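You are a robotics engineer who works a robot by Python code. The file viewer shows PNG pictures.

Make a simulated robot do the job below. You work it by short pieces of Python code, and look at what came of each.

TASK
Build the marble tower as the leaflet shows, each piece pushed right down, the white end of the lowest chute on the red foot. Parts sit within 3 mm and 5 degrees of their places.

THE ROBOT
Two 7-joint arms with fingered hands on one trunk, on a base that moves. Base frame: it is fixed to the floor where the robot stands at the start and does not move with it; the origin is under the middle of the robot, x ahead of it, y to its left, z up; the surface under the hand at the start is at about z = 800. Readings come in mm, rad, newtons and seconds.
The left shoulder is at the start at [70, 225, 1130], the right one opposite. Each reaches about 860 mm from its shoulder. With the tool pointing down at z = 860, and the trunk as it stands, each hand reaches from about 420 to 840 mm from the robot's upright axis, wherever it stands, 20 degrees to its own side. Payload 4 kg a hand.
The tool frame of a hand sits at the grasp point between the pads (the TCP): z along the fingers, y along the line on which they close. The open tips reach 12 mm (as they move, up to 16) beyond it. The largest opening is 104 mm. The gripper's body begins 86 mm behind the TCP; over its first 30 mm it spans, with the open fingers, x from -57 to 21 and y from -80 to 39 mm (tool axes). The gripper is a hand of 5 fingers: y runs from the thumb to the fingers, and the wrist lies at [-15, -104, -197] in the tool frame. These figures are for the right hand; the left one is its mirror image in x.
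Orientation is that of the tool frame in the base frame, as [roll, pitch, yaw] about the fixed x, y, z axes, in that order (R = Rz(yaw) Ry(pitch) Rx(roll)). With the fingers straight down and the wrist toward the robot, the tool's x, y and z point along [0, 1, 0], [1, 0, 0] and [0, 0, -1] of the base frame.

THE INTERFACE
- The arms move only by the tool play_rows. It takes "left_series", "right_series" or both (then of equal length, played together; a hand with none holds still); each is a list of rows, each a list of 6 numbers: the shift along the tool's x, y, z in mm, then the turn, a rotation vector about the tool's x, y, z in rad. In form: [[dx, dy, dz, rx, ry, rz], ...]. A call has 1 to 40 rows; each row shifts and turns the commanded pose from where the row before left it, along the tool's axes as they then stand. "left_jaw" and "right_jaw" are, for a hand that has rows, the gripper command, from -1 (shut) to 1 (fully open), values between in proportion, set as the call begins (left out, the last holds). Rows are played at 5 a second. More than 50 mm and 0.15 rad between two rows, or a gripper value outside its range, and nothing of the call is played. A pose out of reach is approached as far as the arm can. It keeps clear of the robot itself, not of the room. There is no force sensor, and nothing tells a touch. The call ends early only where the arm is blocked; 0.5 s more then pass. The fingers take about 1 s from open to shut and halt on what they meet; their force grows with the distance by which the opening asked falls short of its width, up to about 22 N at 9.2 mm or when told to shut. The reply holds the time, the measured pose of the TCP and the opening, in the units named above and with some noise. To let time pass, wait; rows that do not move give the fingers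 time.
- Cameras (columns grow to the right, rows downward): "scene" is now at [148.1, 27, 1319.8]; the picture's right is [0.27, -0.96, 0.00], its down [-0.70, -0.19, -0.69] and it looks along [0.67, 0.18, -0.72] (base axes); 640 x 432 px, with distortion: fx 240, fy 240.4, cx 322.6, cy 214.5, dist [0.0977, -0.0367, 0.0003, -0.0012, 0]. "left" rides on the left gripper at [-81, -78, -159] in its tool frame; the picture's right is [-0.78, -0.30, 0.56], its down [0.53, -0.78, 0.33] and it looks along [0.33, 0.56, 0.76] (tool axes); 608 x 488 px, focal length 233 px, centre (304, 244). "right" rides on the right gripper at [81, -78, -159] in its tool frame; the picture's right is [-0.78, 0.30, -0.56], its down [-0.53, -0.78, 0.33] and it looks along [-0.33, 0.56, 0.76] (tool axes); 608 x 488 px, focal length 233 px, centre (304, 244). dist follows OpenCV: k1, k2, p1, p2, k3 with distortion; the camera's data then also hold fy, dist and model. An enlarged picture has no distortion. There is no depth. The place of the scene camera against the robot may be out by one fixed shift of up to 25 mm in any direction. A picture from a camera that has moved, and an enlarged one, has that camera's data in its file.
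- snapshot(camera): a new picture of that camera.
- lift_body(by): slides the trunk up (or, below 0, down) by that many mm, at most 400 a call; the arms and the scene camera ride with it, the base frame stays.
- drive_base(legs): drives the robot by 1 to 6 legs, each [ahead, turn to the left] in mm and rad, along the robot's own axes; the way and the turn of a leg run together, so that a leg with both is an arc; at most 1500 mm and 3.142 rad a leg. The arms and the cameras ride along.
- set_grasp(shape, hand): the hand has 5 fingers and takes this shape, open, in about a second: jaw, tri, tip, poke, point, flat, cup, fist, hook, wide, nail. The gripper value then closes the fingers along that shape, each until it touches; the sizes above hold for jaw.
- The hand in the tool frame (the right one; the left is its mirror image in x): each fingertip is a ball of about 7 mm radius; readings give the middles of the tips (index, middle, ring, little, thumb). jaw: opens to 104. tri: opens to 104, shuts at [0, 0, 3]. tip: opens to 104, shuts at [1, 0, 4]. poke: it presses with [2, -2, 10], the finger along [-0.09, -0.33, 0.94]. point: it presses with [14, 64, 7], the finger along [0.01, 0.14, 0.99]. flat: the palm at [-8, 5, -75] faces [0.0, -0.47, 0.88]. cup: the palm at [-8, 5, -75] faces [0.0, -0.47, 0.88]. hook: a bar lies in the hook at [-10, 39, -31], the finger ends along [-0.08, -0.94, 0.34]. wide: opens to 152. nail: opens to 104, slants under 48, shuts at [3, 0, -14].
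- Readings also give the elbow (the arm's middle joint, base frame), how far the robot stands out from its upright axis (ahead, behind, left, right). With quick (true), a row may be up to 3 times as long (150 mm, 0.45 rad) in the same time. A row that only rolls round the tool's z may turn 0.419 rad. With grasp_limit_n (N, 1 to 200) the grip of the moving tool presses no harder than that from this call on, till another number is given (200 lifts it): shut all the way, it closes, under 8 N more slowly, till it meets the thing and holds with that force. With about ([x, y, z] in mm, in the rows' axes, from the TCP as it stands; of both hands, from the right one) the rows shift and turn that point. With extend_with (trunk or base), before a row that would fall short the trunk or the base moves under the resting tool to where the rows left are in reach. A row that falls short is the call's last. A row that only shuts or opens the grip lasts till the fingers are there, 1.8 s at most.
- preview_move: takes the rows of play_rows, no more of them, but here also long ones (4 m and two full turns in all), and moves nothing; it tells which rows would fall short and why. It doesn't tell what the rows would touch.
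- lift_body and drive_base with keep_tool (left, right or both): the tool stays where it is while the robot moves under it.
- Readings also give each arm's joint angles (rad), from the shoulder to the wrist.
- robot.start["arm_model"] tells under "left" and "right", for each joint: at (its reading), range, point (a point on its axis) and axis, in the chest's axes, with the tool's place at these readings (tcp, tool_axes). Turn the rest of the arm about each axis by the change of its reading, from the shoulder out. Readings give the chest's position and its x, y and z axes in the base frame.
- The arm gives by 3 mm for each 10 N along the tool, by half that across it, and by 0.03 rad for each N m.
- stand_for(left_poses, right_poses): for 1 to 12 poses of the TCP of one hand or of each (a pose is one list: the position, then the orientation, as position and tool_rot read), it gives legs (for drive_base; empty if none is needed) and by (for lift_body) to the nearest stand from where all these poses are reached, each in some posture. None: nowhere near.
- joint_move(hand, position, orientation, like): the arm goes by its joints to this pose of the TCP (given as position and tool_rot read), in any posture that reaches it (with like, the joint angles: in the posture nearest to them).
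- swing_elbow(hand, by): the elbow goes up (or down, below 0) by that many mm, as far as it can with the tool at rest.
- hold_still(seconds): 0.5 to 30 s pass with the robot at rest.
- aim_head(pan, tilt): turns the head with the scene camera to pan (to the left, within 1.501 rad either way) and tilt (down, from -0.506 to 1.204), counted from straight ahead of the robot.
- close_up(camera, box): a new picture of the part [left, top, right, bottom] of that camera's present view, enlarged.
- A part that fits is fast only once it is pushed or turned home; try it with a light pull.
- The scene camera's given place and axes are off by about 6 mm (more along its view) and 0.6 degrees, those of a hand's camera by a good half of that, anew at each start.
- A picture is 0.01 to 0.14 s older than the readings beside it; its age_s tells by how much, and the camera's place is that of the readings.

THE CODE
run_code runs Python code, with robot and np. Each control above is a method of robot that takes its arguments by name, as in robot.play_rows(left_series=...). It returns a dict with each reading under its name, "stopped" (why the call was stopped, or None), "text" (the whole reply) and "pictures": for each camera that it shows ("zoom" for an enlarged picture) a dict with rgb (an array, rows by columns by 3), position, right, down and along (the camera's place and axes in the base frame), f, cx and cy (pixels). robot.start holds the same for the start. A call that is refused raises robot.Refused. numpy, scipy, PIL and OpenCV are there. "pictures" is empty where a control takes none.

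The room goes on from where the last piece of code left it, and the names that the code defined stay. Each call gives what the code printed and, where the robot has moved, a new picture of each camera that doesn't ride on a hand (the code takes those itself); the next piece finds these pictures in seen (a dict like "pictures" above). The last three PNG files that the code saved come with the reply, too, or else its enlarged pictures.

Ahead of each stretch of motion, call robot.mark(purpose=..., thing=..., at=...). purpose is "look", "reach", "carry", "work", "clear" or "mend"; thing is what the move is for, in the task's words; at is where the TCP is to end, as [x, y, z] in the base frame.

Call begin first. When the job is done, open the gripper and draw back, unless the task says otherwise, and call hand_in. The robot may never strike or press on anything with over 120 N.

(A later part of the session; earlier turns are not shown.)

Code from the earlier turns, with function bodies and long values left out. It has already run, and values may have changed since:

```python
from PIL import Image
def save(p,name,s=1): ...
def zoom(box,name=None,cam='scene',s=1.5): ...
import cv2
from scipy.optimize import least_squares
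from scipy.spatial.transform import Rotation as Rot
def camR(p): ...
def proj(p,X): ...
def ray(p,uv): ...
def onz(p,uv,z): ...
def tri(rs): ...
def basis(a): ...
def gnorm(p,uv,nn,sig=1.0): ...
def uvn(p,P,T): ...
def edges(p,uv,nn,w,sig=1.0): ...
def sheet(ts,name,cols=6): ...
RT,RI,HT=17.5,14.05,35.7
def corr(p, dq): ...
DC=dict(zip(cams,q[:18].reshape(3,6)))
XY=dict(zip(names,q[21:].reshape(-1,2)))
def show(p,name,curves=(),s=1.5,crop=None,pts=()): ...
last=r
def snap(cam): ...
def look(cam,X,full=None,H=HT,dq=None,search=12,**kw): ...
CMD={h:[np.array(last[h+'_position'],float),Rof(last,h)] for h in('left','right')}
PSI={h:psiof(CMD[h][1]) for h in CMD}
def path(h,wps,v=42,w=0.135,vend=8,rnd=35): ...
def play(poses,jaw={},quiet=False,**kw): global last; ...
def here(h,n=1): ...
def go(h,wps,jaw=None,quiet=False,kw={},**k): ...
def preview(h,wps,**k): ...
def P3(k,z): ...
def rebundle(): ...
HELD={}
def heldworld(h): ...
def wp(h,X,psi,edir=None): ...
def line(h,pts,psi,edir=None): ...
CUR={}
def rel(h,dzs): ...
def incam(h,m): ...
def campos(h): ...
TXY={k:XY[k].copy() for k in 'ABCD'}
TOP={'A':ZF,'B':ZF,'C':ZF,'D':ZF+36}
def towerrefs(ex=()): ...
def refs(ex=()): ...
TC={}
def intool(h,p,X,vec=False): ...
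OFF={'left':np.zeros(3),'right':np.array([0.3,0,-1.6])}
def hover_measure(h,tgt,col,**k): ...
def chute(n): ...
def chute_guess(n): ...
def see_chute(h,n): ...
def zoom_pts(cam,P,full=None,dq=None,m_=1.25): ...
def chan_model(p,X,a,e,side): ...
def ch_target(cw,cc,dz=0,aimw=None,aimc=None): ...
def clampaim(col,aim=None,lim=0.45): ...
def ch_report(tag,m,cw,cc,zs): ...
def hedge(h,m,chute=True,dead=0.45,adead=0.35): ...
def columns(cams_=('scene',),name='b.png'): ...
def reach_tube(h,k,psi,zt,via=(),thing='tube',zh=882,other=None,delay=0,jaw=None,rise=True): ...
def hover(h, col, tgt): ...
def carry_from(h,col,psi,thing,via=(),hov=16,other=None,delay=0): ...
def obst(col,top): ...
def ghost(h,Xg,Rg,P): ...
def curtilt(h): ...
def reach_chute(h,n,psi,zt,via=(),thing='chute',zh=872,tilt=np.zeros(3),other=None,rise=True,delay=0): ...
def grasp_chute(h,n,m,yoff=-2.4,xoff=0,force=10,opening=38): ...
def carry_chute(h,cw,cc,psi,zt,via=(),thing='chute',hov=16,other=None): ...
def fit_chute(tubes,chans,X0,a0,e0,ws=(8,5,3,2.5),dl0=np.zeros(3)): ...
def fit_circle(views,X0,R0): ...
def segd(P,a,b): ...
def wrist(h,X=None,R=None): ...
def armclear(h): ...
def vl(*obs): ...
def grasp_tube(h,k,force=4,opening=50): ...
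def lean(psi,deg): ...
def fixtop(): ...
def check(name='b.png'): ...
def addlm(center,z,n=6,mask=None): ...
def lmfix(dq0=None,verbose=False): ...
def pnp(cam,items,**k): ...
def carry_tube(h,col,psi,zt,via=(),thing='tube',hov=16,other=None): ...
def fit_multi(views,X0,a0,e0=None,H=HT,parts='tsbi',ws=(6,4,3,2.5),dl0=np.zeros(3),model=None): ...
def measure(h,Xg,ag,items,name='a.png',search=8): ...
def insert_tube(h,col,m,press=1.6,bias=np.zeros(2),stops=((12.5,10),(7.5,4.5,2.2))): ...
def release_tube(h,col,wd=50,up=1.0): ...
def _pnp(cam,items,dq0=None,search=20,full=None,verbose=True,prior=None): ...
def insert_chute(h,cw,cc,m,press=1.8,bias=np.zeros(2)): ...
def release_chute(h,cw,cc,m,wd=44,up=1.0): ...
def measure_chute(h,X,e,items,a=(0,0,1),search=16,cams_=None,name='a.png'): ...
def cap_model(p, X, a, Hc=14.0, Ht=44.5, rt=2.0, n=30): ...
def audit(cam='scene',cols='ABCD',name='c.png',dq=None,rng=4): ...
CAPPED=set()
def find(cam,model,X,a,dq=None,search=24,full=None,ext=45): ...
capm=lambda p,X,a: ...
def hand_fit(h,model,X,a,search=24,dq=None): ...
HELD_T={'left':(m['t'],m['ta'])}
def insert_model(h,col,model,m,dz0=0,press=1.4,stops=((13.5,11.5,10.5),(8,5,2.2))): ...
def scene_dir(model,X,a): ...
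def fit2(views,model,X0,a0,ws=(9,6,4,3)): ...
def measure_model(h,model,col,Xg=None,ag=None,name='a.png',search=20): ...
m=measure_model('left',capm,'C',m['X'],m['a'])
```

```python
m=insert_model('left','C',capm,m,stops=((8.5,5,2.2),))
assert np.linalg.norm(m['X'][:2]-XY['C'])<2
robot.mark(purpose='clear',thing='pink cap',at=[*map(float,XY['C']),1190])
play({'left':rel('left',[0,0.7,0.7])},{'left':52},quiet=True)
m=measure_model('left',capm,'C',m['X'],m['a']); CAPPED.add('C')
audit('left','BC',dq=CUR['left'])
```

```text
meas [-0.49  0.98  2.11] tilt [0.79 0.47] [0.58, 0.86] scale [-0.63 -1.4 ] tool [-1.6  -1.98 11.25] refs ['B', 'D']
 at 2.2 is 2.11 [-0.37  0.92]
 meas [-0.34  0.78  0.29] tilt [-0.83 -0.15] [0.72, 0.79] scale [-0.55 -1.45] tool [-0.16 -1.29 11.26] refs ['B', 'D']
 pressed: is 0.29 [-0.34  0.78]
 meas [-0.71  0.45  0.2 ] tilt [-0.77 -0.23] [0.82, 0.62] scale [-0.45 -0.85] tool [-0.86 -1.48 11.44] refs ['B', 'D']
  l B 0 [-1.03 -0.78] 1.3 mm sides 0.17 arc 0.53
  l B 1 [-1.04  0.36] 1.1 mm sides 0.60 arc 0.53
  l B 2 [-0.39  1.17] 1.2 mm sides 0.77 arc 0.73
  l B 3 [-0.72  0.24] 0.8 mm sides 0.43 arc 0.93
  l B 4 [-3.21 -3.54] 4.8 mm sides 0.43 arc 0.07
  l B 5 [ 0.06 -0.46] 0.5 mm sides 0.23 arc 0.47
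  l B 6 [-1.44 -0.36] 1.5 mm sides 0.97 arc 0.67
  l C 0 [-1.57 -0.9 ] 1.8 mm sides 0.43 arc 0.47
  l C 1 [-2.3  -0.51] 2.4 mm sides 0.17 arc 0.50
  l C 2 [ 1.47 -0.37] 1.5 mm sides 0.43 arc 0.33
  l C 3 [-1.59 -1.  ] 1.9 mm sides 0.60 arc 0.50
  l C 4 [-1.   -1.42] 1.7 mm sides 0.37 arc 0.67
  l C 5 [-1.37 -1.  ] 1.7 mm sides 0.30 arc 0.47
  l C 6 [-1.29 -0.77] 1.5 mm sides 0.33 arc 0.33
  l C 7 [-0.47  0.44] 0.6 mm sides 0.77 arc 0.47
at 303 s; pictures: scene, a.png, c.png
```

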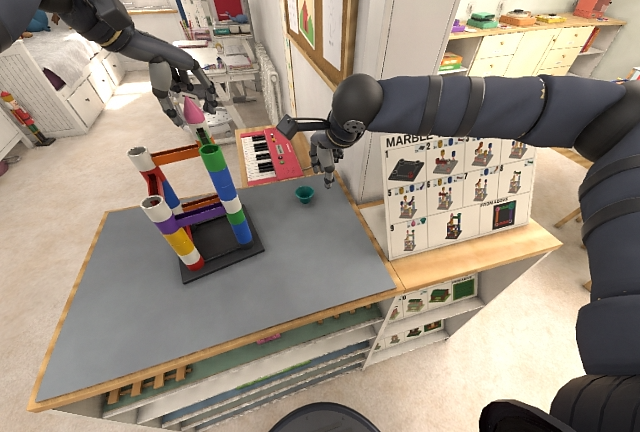

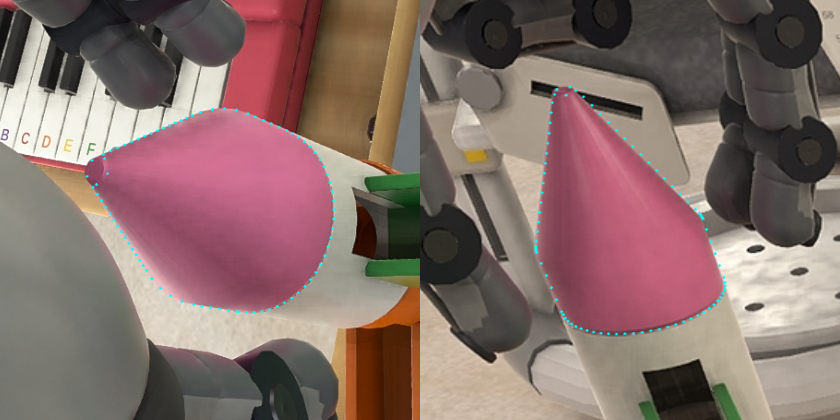

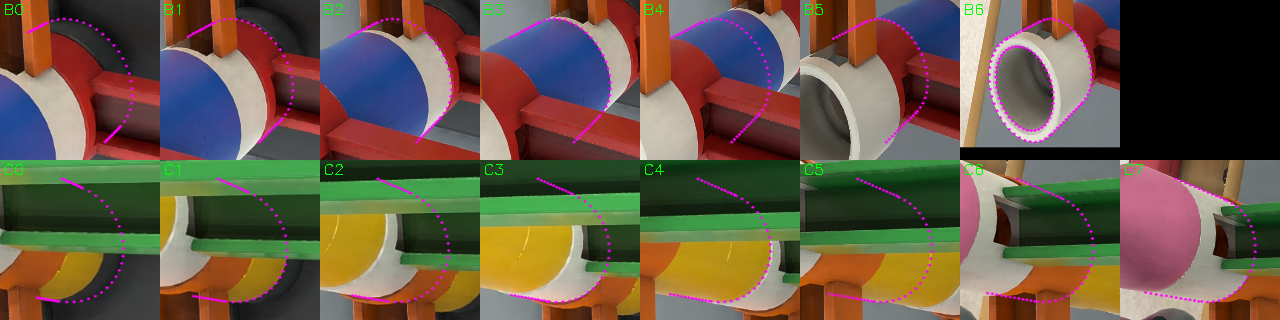

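```python
h='left'; X0=CMD[h][0]; wl=[([X0[0],X0[1],1192],PSI[h],curtilt(h)),([560,350,1170],-30),([520,420,1090],-20)]
print(preview('left',wl).split('\n')[0])
wr=[([775,-45,945],0),(P3('fun',925),-3),(P3('fun',880),-3)]
tx=preview('right',wr+[(P3('fun',845),-3),(P3('fun',1150),-3),(P3('D',1175),15),(P3('D',1122),15)],v=49); print(tx.split('\n')[0])
robot.mark(purpose='reach',thing='funnel',at=[*map(float,XY['fun']),846])
pr=here('right',4)+path('right',wr,rnd=25); pl=path('left',wl,rnd=30)
play({'left':pl,'right':pr},{'right':76}); armclear('right'); check()
def fun_model(p,X,a,Ro=29.2,Ri=26.4,Hr=29.0,n=60):
    v=p['position']-X; h_=v@a; vh=v-a*h_; D=np.linalg.norm(vh); e1=vh/D; e2=np.cross(a,e1)
    U=lambda ts:np.cos(ts)[:,None]*e1+np.sin(ts)[:,None]*e2; V=lambda ts:-np.sin(ts)[:,None]*e1+np.cos(ts)[:,None]*e2
    ts=np.linspace(0,2*np.pi,n,endpoint=False); P=[X+a*Hr+Ro*U(ts),X+a*Hr+Ri*U(ts)]; T=[V(ts),V(ts)]
    k=Hr/h_; r1=RT*(1-k); c=(Ro**2-r1**2-(k*D)**2)/(2*r1*k*D); t0=min(np.arccos(np.clip(c,-1,.98)),np.arccos(RT/D))*0.92
    ts=np.linspace(-t0,t0,40); P.append(X+a*0.3+(RT-.1)*U(ts)); T.append(V(ts))
    return np.vstack(P),np.vstack(T)
funX=np.r_[XY['fun'],819.0]; up=np.array([0,0,1.])
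ph,Xh=find('right',fun_model,funX,up,search=30); ps,Xs=find('scene',fun_model,funX,up,dq=CUR['scene'],search=10)
q=np.r_[Xs,29.2,26.4,29.0,Xh-Xs]
for w in(8,5,3,3):
    E=[]
    for i,p in enumerate((ph,ps)):
        uv,nn=uvn(p,*fun_model(p,q[:3]+(q[6:] if i==0 else 0),up,*q[3:6])); ed,ok,g=edges(p,uv,nn,w if i==0 else 2.5); E.append((p,ed,nn,ok))
    q=least_squares(lambda q:np.concatenate([((proj(p,fun_model(p,q[:3]+(q[6:] if i==0 else 0),up,*q[3:6])[0])-ed)*nn).sum(1)[ok] for i,(p,ed,nn,ok) in enumerate(E)]+[np.tile((q[2:3]-819.0)/.3,10),np.tile(q[6:]/2,5)]),q,loss='cauchy',f_scale=1.).x
print(q); FUN=q[3:6].copy(); funm=lambda p,X,a:fun_model(p,X,a,*FUN)
show(ph,'a.png',[funm(ph,q[:3]+q[6:],up)[0]],s=1.6); show(ps,'c.png',[funm(ps,q[:3],up)[0]],s=1.6); tf=intool('right',ph,q[:3]+q[6:]); print(tf,last['right_fingertips'])
```

```text
every row is in reach
every row is in reach
 t306.0 l pos [ 521.9  420.3 1088.2] err [ 1.9  0.3 -1.8] rot [-0.24  0.18  0.19] w 52.8 q [ 2.11  1.49 -1.63  1.96  1.76 -1.35  0.07] elb [ 165.  568. 1153.]
 t306.0 r pos [799.7 -40.9 879.4] err [ 0.37 -0.57 -0.6 ] rot [-0.12 -0.09  0.26] w 76.2 q [ 1.58  0.43 -1.77  1.36 -2.15  1.13 -1.86] elb [ 519. -302. 1133.]
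 forearm axis to leaflet/wall 100, to tower axes 181
  refs 18
   A s L5 [ 0.69 -0.15] 0.99
   B s L6 [-0.82 -0.18] 0.83
   D s L7 [ 1.13 -0.31] 0.91
[800.57 -40.74 819.01  29.12  26.08  27.68  -1.56   0.56   0.79]
[ 0.71 -1.42 58.08] [[9.4, 46.1, 4.1], [-8.1, 46.2, 3.9], [-24.9, -6.7, -54.8], [-36.5, -8.4, -62.1], [0.0, -47.0, 3.1]]
at 306 s; pictures: scene, b.png, a.png, c.png
```

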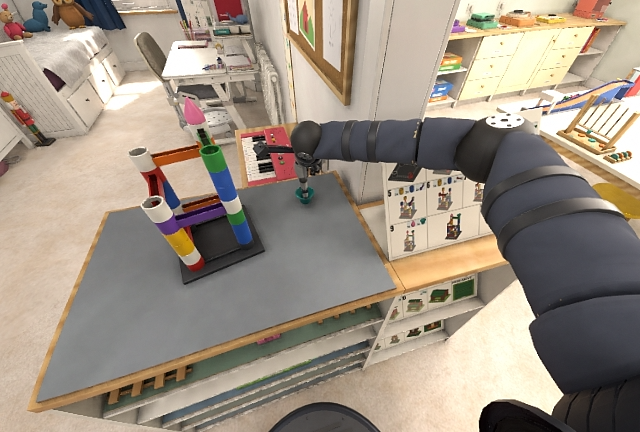

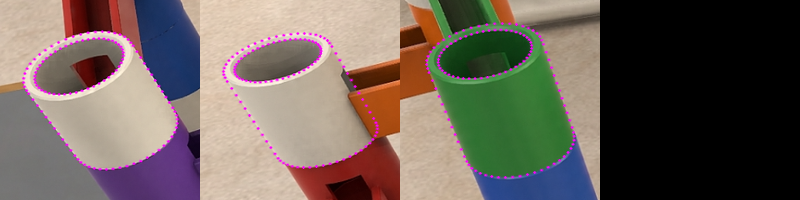

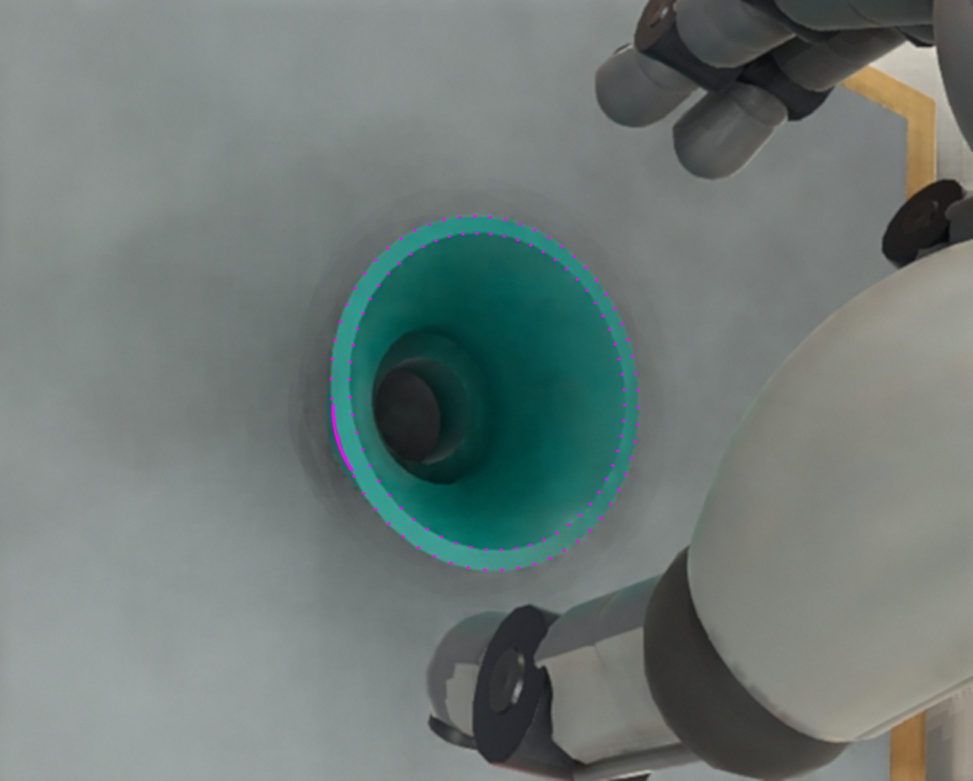

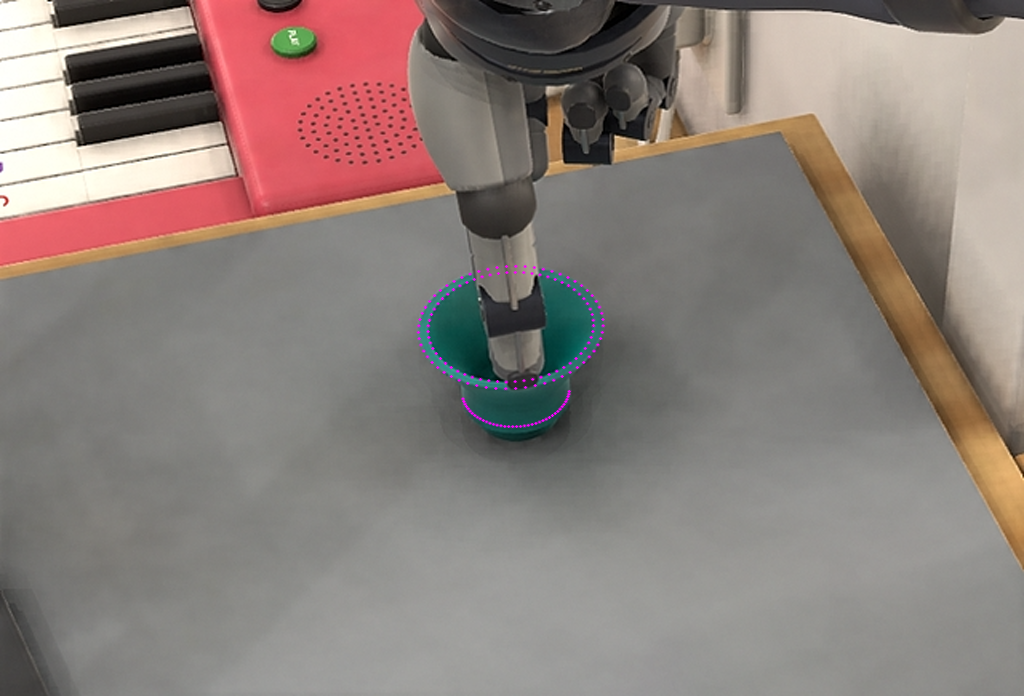

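```python
rim=q[:3]+[0,0,q[5]]; out=[]
for Hr in np.arange(25,40,0.1):
    P,T=fun_model(ps,rim-[0,0,Hr],up,29.12,26.08,Hr); uv,nn=uvn(ps,P[-35:-5],T[-35:-5]); out.append((round(Hr,1),gnorm(ps,uv,nn).mean()))
print([(a,round(b,1)) for i,(a,b) in enumerate(out[1:-1],1) if b>out[i-1][1] and b>=out[i+1][1] and b>1.5],rim)
Xs,inl,t,_=scene_dir(capm,P3('C',TOP['C']),up); p=corr(snap('scene'),CUR['scene']); print('cap if seated',onz(p,proj(p,Xs)[0],TOP['C'])[:2]-XY['C'],inl); sheet([t],'a.png',1)
audit('scene','ACD')
```

```text
[(np.float64(30.6), np.float64(15.1)), (np.float64(34.0), np.float64(12.6)), (np.float64(36.6), np.float64(5.7))] [800.57 -40.74 846.7 ]
cap if seated [-0.75  0.66] 0.7352941176470589
  s A 0 [-0.45 -0.26] 0.5 mm sides 0.93 arc 0.90
  s A 1 [-0.19  0.34] 0.4 mm sides 1.00 arc 0.90
  s A 2 [0.36 0.26] 0.4 mm sides 1.00 arc 0.97
  s A 3 [-0.35 -0.47] 0.6 mm sides 0.87 arc 0.80
  s A 4 [ 1.13 -0.49] 1.2 mm sides 0.63 arc 0.77
  s A 5 [ 0.71 -0.15] 0.7 mm sides 1.00 arc 1.00
  s C 0 [-8.2   1.22] 8.3 mm sides 0.37 arc 0.13
  s C 1 [-4.24 -1.37] 4.5 mm sides 0.33 arc 0.57
  s C 2 [-1.04  2.64] 2.8 mm sides 0.50 arc 0.17
  s C 3 [-5.45  0.69] 5.5 mm sides 0.47 arc 0.13
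  s C 4 [-5.91  0.01] 5.9 mm sides 0.53 arc 0.13
  s C 5 [-4.81  0.78] 4.9 mm sides 0.50 arc 0.10
  s C 6 [4.33 1.61] 4.6 mm sides 0.57 arc 0.63
  s C 7 [0.15 1.02] 1.0 mm sides 0.97 arc 0.60
  s D 0 [-0.62 -0.23] 0.7 mm sides 0.77 arc 0.90
  s D 1 [-0.72 -0.29] 0.8 mm sides 1.00 arc 0.97
  s D 2 [-0.88 -0.63] 1.1 mm sides 1.00 arc 0.57
  s D 3 [-0.5   0.06] 0.5 mm sides 0.83 arc 1.00
  s D 4 [-0.37 -0.77] 0.9 mm sides 0.67 arc 0.83
  s D 5 [ 0.13 -0.57] 0.6 mm sides 1.00 arc 0.97
  s D 6 [-0.55 -1.11] 1.2 mm sides 0.87 arc 0.80
  s D 7 [ 1.08 -0.28] 1.1 mm sides 1.00 arc 0.90
at 306 s; pictures: a.png, c.png
```

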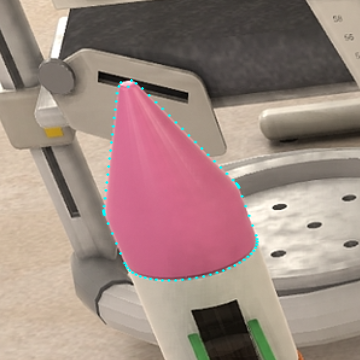

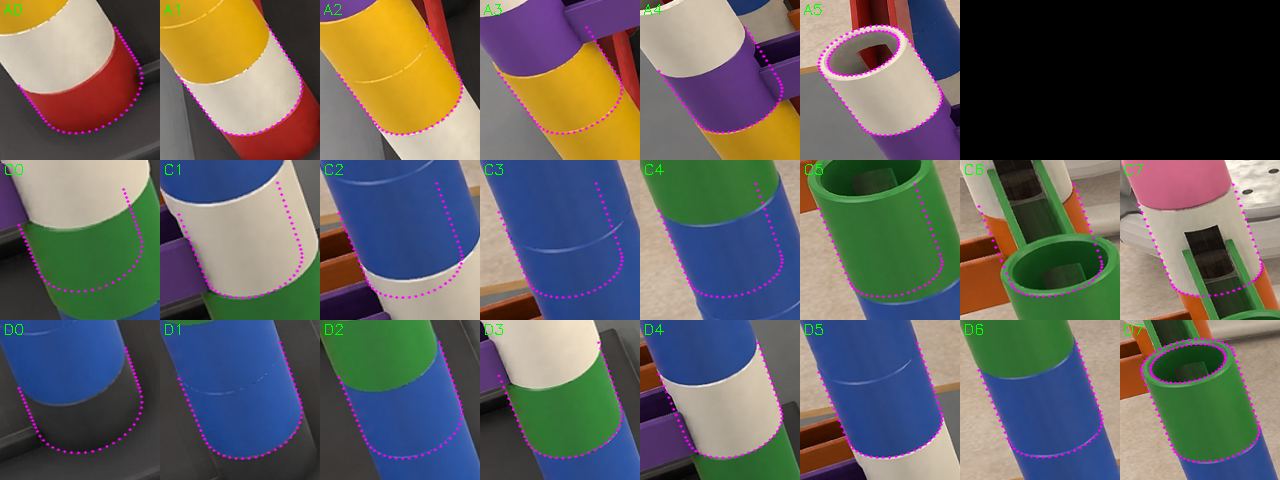

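```python
FUN=np.array([29.1,26.1,30.0]); h='right'
def rim_model(p,X,a):
    P,T=fun_model(p,X,a,*FUN); return (P[:120],T[:120]) if np.linalg.norm(p['position']-X)<290 else (P,T)
trim=tf-[0,0,27.68]; d=trim-[0.2,-1.2,-0.5]; Xg=CMD[h][0]+CMD[h][1]@d; print(Xg-CMD[h][0],Xg)
go(h,[(Xg+[0,0,18],PSI[h]),(Xg,PSI[h])],v=20,vend=6,rnd=8,quiet=True)
play({h:here(h)},{h:0},grasp_limit_n=4); print(last['right_fingertips'])
m=hand_fit(h,rim_model,np.r_[Xg[:2],819]+[-1,0,0],up); sheet(m['tiles'],'a.png',1); save(m['p'],'b.png',1.5)
```

```text
[ -0.2    0.52 -30.9 ] [799.13 -39.81 849.1 ]
 t308.7 r pos [800.1 -39.8 848.7] err [ 0.97  0.01 -0.4 ] rot [-0.12 -0.03  0.26] w 48.8 q [ 1.54  0.42 -1.79  1.35 -2.19  1.09 -1.83] elb [ 520. -297. 1117.]
[[9.2, 31.1, 4.6], [-7.7, 30.2, 3.7], [-24.4, -7.5, -56.5], [-35.6, -8.5, -63.7], [-0.2, -32.8, 3.1]]
 hand [802.19 -41.93 817.62] tilt [-5.09  3.39] [0.53] tool [ 0.67  2.66 30.56]
at 309 s; pictures: scene, a.png, b.png
```

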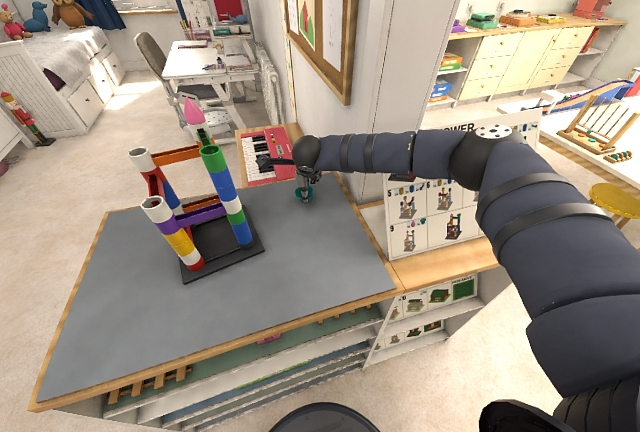

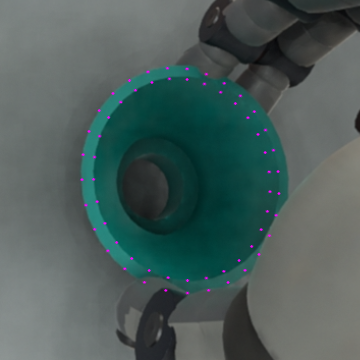

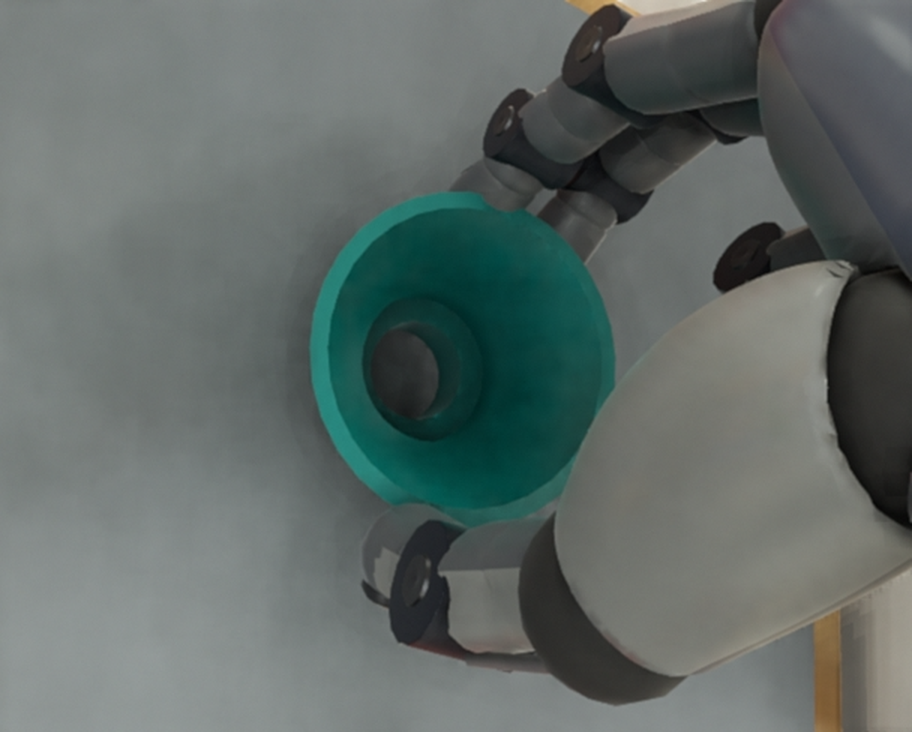

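```python
import inspect
ph=snap('right'); ps=snap('scene')
Xf=np.array([800,-40.5,819.])
uh=proj(ph,Xf[None]+[0,0,20])[0]; us=proj(ps,Xf[None]+[0,0,20])[0]; print(uh,us)
zh=zoom([uh[0]-80,uh[1]-64,uh[0]+80,uh[1]+64],'a.png',cam='right',s=1.5)
zs=zoom([us[0]-45,us[1]-35,us[0]+45,us[1]+26],'b.png',cam='scene',s=1.5)
save(ph,'c.png',1.5)
```

```text
[294.41 287.09] [307.76 195.86]
at 309 s; pictures: a.png, b.png, c.png
```

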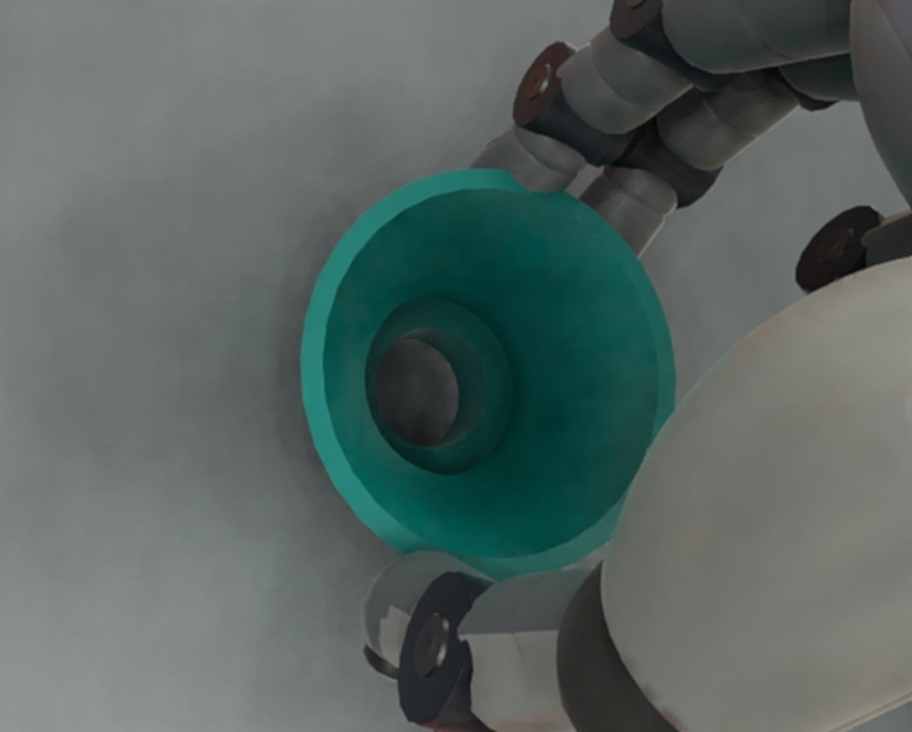

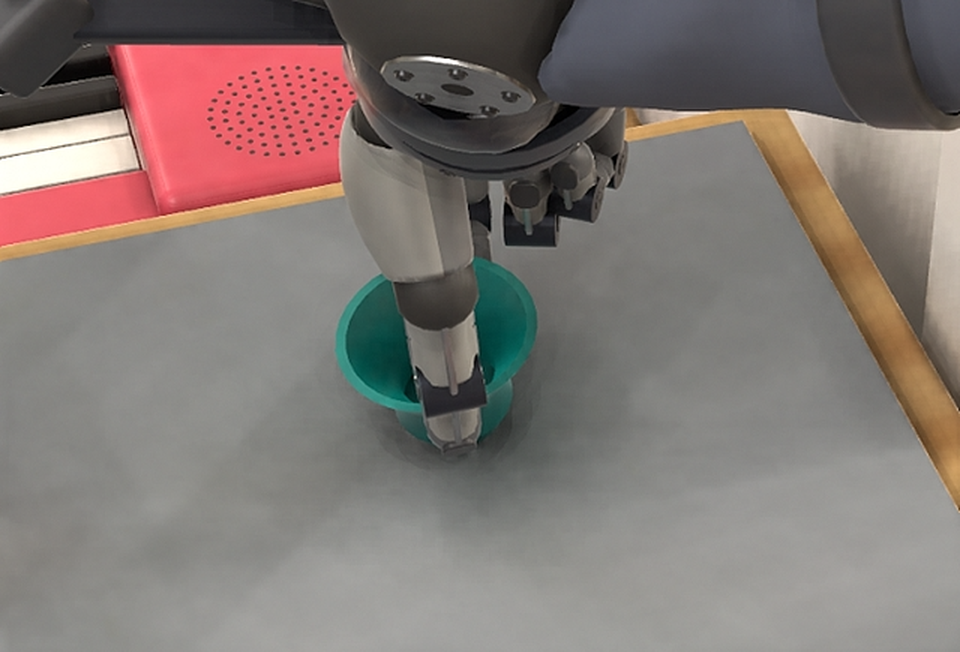

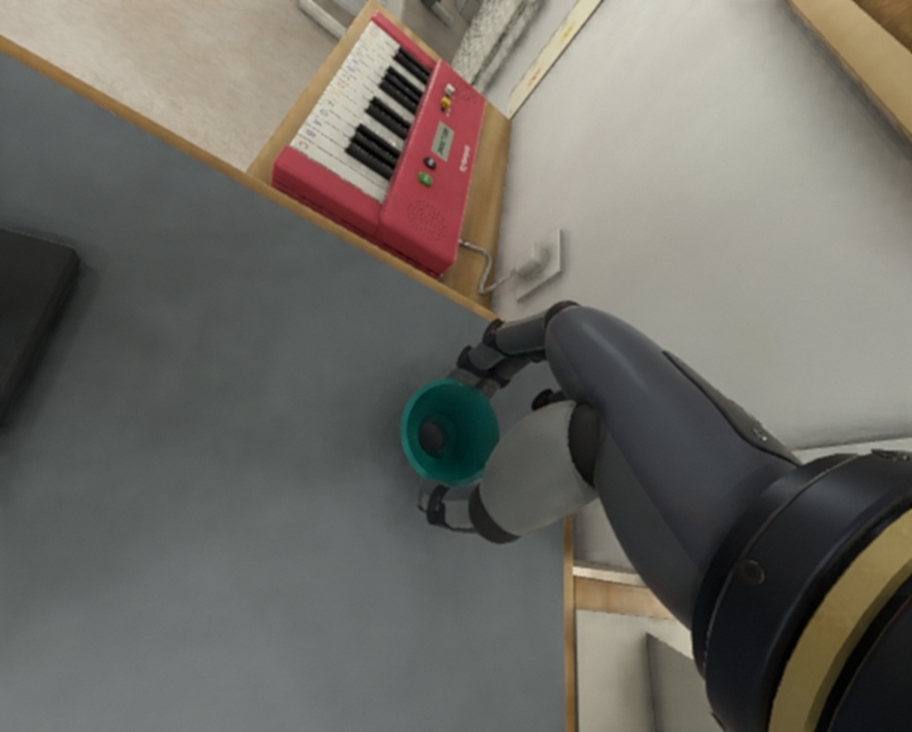

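```python
CUR['scene']=DC['scene']=lmfix()[0]
zh_c=corr(zh,CUR['right']); zs_c=corr(zs,DC['scene'])
def rimonly(p,X,a):
    P,T=fun_model(p,X,a,*FUN); return P[:120],T[:120]
res=[]
for tx in (-20,-10,0,10):
    for ty in (-10,0,10,20):
        a=np.array([np.tan(np.radians(tx)),np.tan(np.radians(ty)),1.]); a/=np.linalg.norm(a)
        Cc=np.array([800,-40,852.]); X=Cc-a*30
        def best(p,X,a,search):
            P,T=rimonly(p,X,a); uv,nn=uvn(p,P,T)
            g=np.arange(-search,search+1,3.); dd=np.stack(np.meshgrid(g,g),-1).reshape(-1,2)
            sc=np.minimum(gnorm(p,uv[None]+dd[:,None],nn[None],2.0),8).mean(1); return ray(p,proj(p,X+a*30)[0]+dd[sc.argmax()]),sc.max()
        d1,s1=best(zh_c,X,a,36); d2,s2=best(zs_c,X,a,24)
        Cc,err=tri([(zh_c['position'],d1),(zs_c['position'],d2)])
        m=fit2([zh_c,zs_c],rimonly,Cc-a*30,a,ws=(12,9,6,4,3))
        res.append(m); print(tx,ty,round(s1,2),round(s2,2),m['X']+m['a']*30,m['a'][:2]*57.3,m['inl'],m['sc'])
m=max(res,key=lambda m:sum(m['inl'])); sheet(m['tiles'],'a.png',2)
```

```text
-20 -10 3.8 4.37 [803.56 -41.42 840.95] [-16.07 -12.3 ] [0.3, 0.36] [3.2  1.45]
-20 0 4.52 4.63 [798.25 -39.34 852.14] [-20.49   3.79] [0.46, 0.38] [-1.8  -6.34]
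-20 10 5.22 4.82 [796.69 -38.83 854.78] [-13.55  12.2 ] [0.55, 0.47] [-2.43  1.48]
-20 20 4.68 4.83 [796.71 -38.86 854.68] [-13.41  12.52] [0.53, 0.46] [-2.43  1.5 ]
-10 -10 3.79 4.9 [796.73 -39.95 853.04] [-12.86  -5.22] [0.32, 0.47] [-2.53 -2.57]
-10 0 4.54 5.2 [797.66 -39.99 851.29] [-7.5   7.42] [0.83, 0.58] [-0.95  4.17]
-10 10 5.22 5.76 [796.95 -39.07 852.76] [-7.39  9.26] [0.75, 0.49] [-2.5   1.82]
-10 20 4.75 4.71 [796.06 -37.94 856.03] [-11.92  16.35] [0.49, 0.49] [-4.04  0.05]
0 -10 3.47 5.15 [794.63 -37.73 850.24] [-2.08 -9.06] [0.32, 0.49] [-0.37 -4.53]
0 0 4.29 5.57 [796.75 -38.99 853.13] [-7.84  7.03] [0.83, 0.37] [-2.13 -2.96]
0 10 4.34 5.76 [797.63 -39.94 851.35] [-7.79  7.58] [0.84, 0.59] [-1.12 -6.18]
0 20 4.06 4.96 [802.7  -42.85 845.31] [-7.08 22.54] [0.47, 0.38] [ 0.09 -4.03]
10 -10 3.23 4.79 [796.66 -39.06 852.92] [  7.27 -10.41] [0.29, 0.47] [-1.41 -6.86]
10 0 3.55 5.04 [793.77 -38.24 854.59] [5.47 3.11] [0.37, 0.46] [-0.42 -1.14]
10 10 3.6 4.77 [799.35 -40.57 852.24] [ 1.2  10.98] [0.34, 0.38] [-1.17 -1.18]
10 20 3.35 4.48 [798.74 -39.07 854.12] [-1.34 17.73] [0.42, 0.38] [-3.13 -3.79]
at 309 s; pictures: a.png
```

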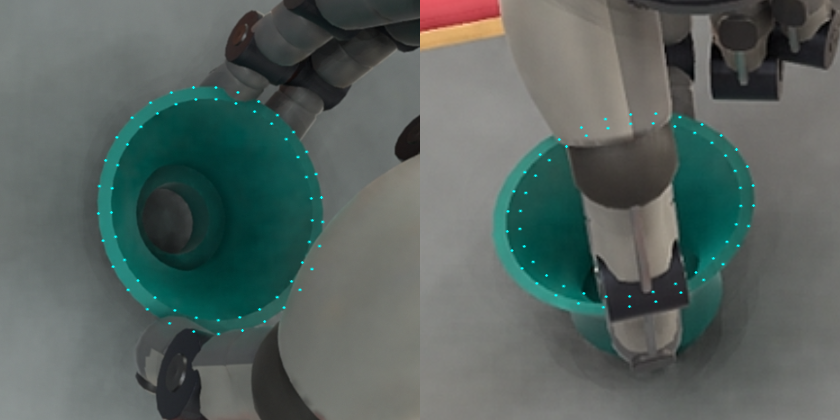

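```python
m0=res[10]
def circ(p,X,a,r,hh,t0=0,t1=2*np.pi,n=40):
    v=p['position']-X; vh=v-a*(v@a); e1=vh/np.linalg.norm(vh); e2=np.cross(a,e1)
    ts=np.linspace(t0,t1,n,endpoint=False)
    return X+a*hh+r*(np.cos(ts)[:,None]*e1+np.sin(ts)[:,None]*e2), -np.sin(ts)[:,None]*e1+np.cos(ts)[:,None]*e2
X,a=m0['X'],m0['a']
cv=[circ(zh_c,X,a,*rh)[0] for rh in [(29.1,30),(26.1,30),(14,10),(9.5,10),(9.5,-8)]]
show(zh_c,'a.png',cv,s=2.5,crop=(170,90,470,400))
g=np.ascontiguousarray(zh['rgb'])[170:340,210:380].astype(float); g=np.clip((g-10)*3.2,0,255).astype(np.uint8)
Image.fromarray(cv2.resize(g,None,fx=5,fy=5,interpolation=cv2.INTER_CUBIC)).save('b.png')
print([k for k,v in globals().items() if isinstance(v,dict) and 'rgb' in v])
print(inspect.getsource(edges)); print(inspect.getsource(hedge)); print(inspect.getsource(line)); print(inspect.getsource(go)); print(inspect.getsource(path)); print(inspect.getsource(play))
```

```text
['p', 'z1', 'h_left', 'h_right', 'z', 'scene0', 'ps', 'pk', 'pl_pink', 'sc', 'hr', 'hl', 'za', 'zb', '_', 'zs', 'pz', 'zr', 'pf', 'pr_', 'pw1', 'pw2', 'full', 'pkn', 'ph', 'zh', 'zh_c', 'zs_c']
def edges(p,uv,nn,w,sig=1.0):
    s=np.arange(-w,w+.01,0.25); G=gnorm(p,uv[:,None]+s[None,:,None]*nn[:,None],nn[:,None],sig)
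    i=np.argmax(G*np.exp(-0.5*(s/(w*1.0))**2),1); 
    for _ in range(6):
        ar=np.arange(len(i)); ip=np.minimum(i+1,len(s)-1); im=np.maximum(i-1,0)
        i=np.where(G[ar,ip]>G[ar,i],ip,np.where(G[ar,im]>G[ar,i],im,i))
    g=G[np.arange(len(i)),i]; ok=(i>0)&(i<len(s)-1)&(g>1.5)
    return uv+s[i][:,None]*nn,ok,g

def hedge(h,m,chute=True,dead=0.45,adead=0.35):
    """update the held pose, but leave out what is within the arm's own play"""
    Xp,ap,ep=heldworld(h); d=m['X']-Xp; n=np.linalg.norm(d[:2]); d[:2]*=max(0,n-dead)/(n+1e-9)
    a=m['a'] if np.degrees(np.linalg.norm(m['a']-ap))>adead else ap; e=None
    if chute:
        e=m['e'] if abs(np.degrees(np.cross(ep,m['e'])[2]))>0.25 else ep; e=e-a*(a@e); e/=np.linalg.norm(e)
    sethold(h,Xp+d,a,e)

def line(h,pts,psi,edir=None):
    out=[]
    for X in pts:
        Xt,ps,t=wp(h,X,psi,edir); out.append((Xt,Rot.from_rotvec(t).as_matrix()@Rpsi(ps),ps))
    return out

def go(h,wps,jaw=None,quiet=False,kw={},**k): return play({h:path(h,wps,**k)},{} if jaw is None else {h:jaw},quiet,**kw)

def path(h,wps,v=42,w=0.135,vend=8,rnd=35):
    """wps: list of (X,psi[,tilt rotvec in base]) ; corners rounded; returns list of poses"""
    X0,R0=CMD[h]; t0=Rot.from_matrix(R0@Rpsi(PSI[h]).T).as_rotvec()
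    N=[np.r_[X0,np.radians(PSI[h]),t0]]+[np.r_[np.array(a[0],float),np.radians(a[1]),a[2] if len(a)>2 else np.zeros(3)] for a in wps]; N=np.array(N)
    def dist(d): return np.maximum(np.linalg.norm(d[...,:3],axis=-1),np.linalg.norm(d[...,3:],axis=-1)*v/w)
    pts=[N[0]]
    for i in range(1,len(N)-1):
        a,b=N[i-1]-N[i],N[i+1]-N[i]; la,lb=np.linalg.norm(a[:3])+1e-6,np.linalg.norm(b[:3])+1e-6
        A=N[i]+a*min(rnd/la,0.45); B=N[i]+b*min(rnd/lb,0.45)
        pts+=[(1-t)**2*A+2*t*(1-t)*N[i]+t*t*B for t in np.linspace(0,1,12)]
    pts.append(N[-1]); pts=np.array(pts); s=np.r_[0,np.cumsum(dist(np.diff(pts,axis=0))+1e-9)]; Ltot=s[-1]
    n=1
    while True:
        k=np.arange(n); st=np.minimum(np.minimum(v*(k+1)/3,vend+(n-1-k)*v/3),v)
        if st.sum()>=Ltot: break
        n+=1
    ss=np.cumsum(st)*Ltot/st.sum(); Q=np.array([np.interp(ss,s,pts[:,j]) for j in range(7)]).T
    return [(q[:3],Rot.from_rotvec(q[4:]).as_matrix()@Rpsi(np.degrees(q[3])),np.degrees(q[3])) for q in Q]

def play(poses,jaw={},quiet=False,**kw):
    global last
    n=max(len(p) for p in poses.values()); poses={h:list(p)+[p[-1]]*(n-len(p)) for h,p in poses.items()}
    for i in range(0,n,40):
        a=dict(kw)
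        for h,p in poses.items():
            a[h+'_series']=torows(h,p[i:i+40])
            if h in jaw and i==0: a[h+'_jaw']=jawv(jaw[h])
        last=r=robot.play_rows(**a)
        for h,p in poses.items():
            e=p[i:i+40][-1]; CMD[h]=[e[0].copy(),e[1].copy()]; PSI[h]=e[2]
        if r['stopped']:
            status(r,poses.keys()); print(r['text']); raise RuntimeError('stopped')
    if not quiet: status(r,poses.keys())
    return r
at 309 s; pictures: a.png, b.png
```

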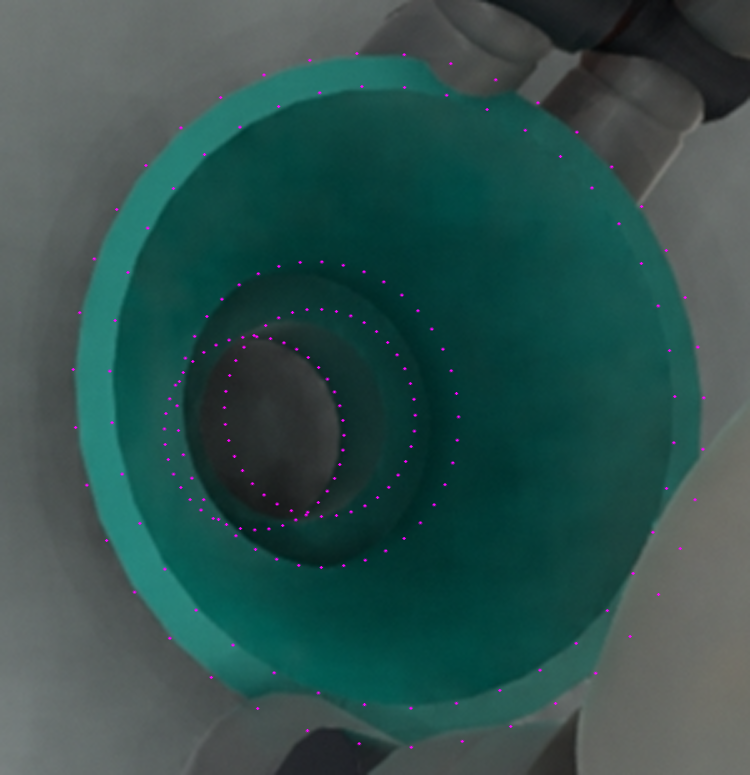

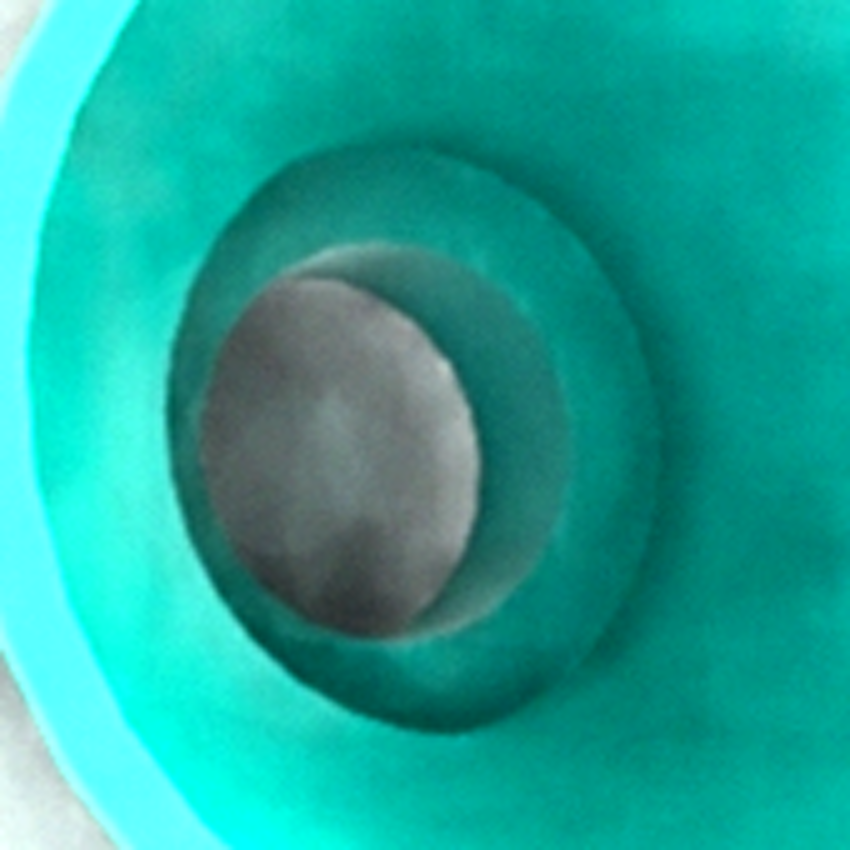

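```python
def full_model(p,X,a,G):
    Ro,Ri,r2,h1,r1,h2=G
    if np.linalg.norm(p['position']-X)>290:
        return fun_model(p,X,a,Ro,Ri,30.0)
    cs=[circ(p,X,a,Ro,30,n=60),circ(p,X,a,Ri,30,n=60),circ(p,X,a,r2,h1,n=30),circ(p,X,a,r2,-8,np.pi-1.2,np.pi+1.2,24),circ(p,X,a,r1,h2,n=30)]
    return np.vstack([c[0] for c in cs]),np.vstack([c[1] for c in cs])
X0,a0=m0['X'],m0['a']
un=lambda q:(X0+q[:3],Rot.from_rotvec(q[3:6]*0.01).as_matrix()@a0)
q=np.r_[np.zeros(6),29.1,26.1,9.5,1.5,13.5,5.0]
p=zh_c
for w in (7,5,4,3,2.5):
    uv,nn=uvn(p,*full_model(p,*un(q),q[6:])); ed,ok,g=edges(p,uv,nn,w,sig=1.3)
    fr=lambda q:((proj(p,full_model(p,*un(q),q[6:])[0])-ed)*nn).sum(1)[ok]
    q=least_squares(lambda q:np.r_[fr(q),q[:3]/3,q[3:6]/5,(q[6]-29.1)*10],q,loss='cauchy',f_scale=0.8).x
    print(w,q[6:],un(q)[0],un(q)[1][:2]*57.3,(abs(fr(q))<1).sum()/len(ok))
Xf_,af_=un(q); GF=q[6:].copy()
show(zh_c,'a.png',[full_model(zh_c,Xf_,af_,GF)[0]],s=2.5,crop=(170,90,470,400))
show(zs_c,'b.png',[full_model(zs_c,Xf_,af_,GF)[0]],s=3,crop=(200,140,400,330))
```

```text
7 [28.33 25.39  9.34  3.78 13.16  5.39] [800.38 -42.39 824.49] [-7.61  7.34] 0.7205882352941176
5 [28.42 25.47  9.32  3.87 13.2   5.38] [800.6  -42.65 824.  ] [-7.58  7.36] 0.7745098039215687
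4 [28.29 25.35  9.31  3.84 13.18  5.34] [800.28 -42.28 824.73] [-7.63  7.39] 0.8088235294117647
3 [28.4  25.44  9.34  3.77 13.58  4.47] [800.52 -42.55 824.17] [-7.58  7.34] 0.803921568627451
2.5 [28.41 25.45  9.34  3.79 13.58  4.53] [800.54 -42.58 824.12] [-7.57  7.34] 0.8137254901960784
at 309 s; pictures: a.png, b.png
```

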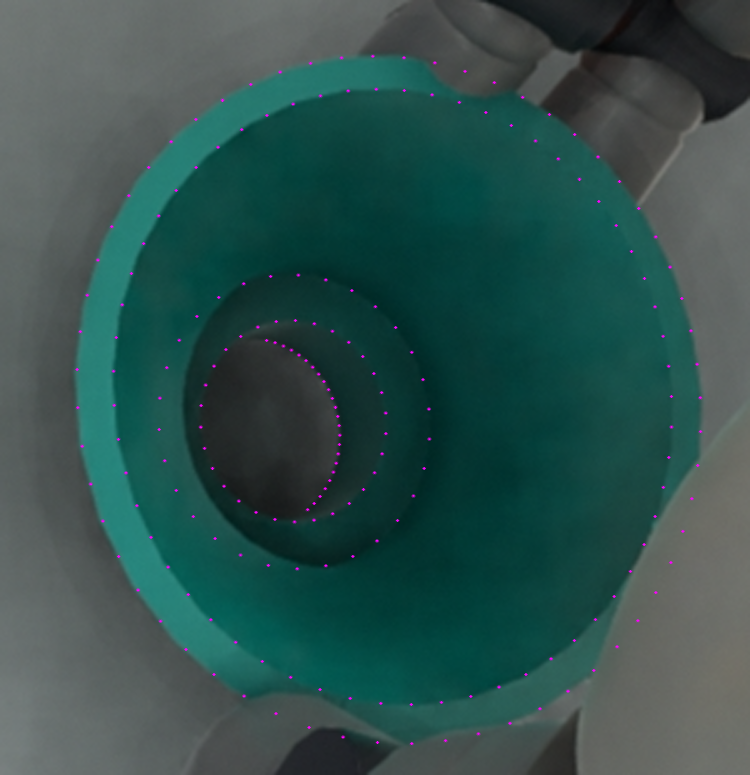

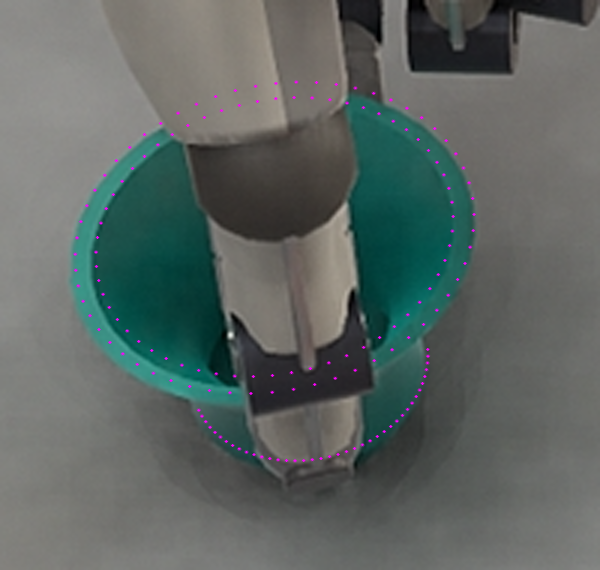

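```python
def full_model(p,X,a,G):
    Ro,Ri,r2,h1,r1,h2=G
    if np.linalg.norm(p['position']-X)>290:
        return fun_model(p,X,a,Ro,Ri,30.0)
    cs=[circ(p,X,a,Ro,30,n=60),circ(p,X,a,Ri,30,n=60),circ(p,X,a,r2,h1,n=30),circ(p,X,a,r2,-8,np.pi-1.2,np.pi+1.2,24),circ(p,X,a,r1,h2,np.pi-1.3,np.pi+1.3,n=16)]
    return np.vstack([c[0] for c in cs]),np.vstack([c[1] for c in cs])
X0=Xf_+(Xf_+af_*30-p['position'])*(29.1/28.41-1); a0=af_
q=np.r_[np.zeros(6),26.07,9.57,3.3,13.9,4.0]
for w in (4,3,2.5,2.5):
    uv,nn=uvn(p,*full_model(p,*un(q),np.r_[29.1,q[6:]])); ed,ok,g=edges(p,uv,nn,w,sig=1.3)
    fr=lambda q:((proj(p,full_model(p,*un(q),np.r_[29.1,q[6:]])[0])-ed)*nn).sum(1)[ok]
    q=least_squares(lambda q:np.r_[fr(q),q[:3]/5,q[3:6]/5],q,loss='cauchy',f_scale=0.8).x
print(q[6:],un(q)[0],un(q)[1][:2]*57.3,(abs(fr(q))<1).sum()/len(ok))
Xf_,af_=un(q); GF=np.r_[29.1,q[6:]]
fmod=lambda p,X,a: full_model(p,X,a,GF)
m=fit2([zh_c,zs_c],fmod,Xf_,af_,ws=(6,4,3)); print(m['X'],m['a'][:2]*57.3,m['inl'],m['sc']); sheet(m['tiles'],'a.png',2)
h='right'
t=intool(h,zh_c,Xf_); ta=intool(h,zh_c,af_,True); print('tool',t,ta)
print(HELD.get(h),HELD_T.get(h),OFF)
```

```text
[26.06  9.51  3.69 14.29  3.33] [801.99 -44.23 820.72] [-7.31  7.01] 0.8578947368421053
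[802.55 -44.81 819.57] [-7.41  6.95] [0.88, 0.39] [ 0.67 -0.99]
tool [-0.61  3.19 27.21] [ 0.12 -0.13 -0.98]
{'X': array([  1.08,  -4.69, -19.59]), 'a': array([-0.,  0., -1.]), 'e': array([-1.  , -0.05,  0.  ])} None {'left': array([-0.76,  1.35, -0.47]), 'right': array([ 0.07, -1.47, -1.84])}
at 309 s; pictures: a.png
```

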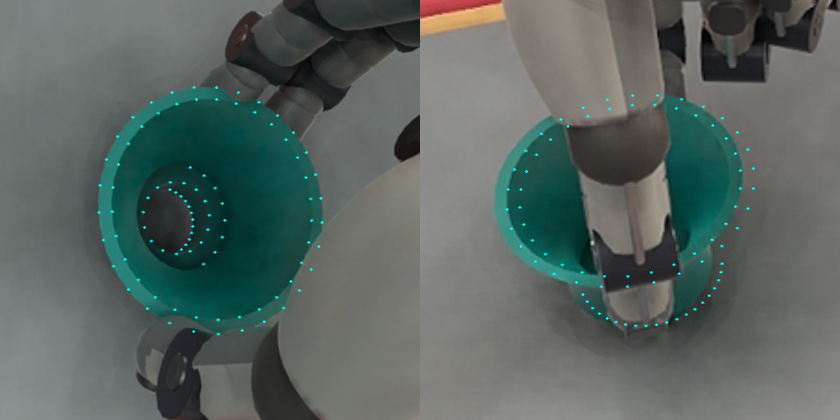

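```python
HELD[h]=dict(X=t.copy(),a=ta/np.linalg.norm(ta),e=None); HELD_T[h]=(t.copy(),ta/np.linalg.norm(ta))
xy=clampaim('D',lim=0.6); print(xy,XY['D'],TXY['D'],TOP)
for psi in (15,8):
    W1=wp(h,np.r_[xy,TOP['D']+55],psi); W2=wp(h,np.r_[xy,TOP['D']+19],psi); W3=wp(h,np.r_[xy,TOP['D']-2],psi)
    Xc=CMD[h][0]
    wps=[(Xc+[0,0,40],-3),((770,-20,1150),3,W1[2]*0.6),W1,W2,W3]
    print(psi,W1,preview(h,wps)[:400])
```

```text
[647.88 125.14] [647.33 125.29] [648.46 124.98] {'A': np.float64(1027.510117460899), 'B': np.float64(1063.390117460899), 'C': np.float64(1099.270117460899), 'D': np.float64(1099.270117460899)}
15 (array([ 648.98,  122.78, 1181.55]), 15, array([ 0.08,  0.16, -0.  ])) every row is in reach
right fingertips at the last pose, as now bent (base frame): [[676.0, 139.0, 1117.0], [679.0, 122.0, 1116.0], [657.0, 91.0, 1178.0], [660.0, 80.0, 1183.0], [617.0, 113.0, 1126.0]]
8 (array([ 648.69,  122.66, 1181.55]), 8, array([ 0.1 ,  0.15, -0.  ])) every row is in reach
right fingertips at the last pose, as now bent (base frame): [[677.0, 136.0, 1117.0], [678.0, 119.0, 1115.0], [653.0, 91.0, 1178.0], [655.0, 79.0, 1183.0], [616.0, 117.0, 1126.0]]
at 309 s; pictures: scene
```

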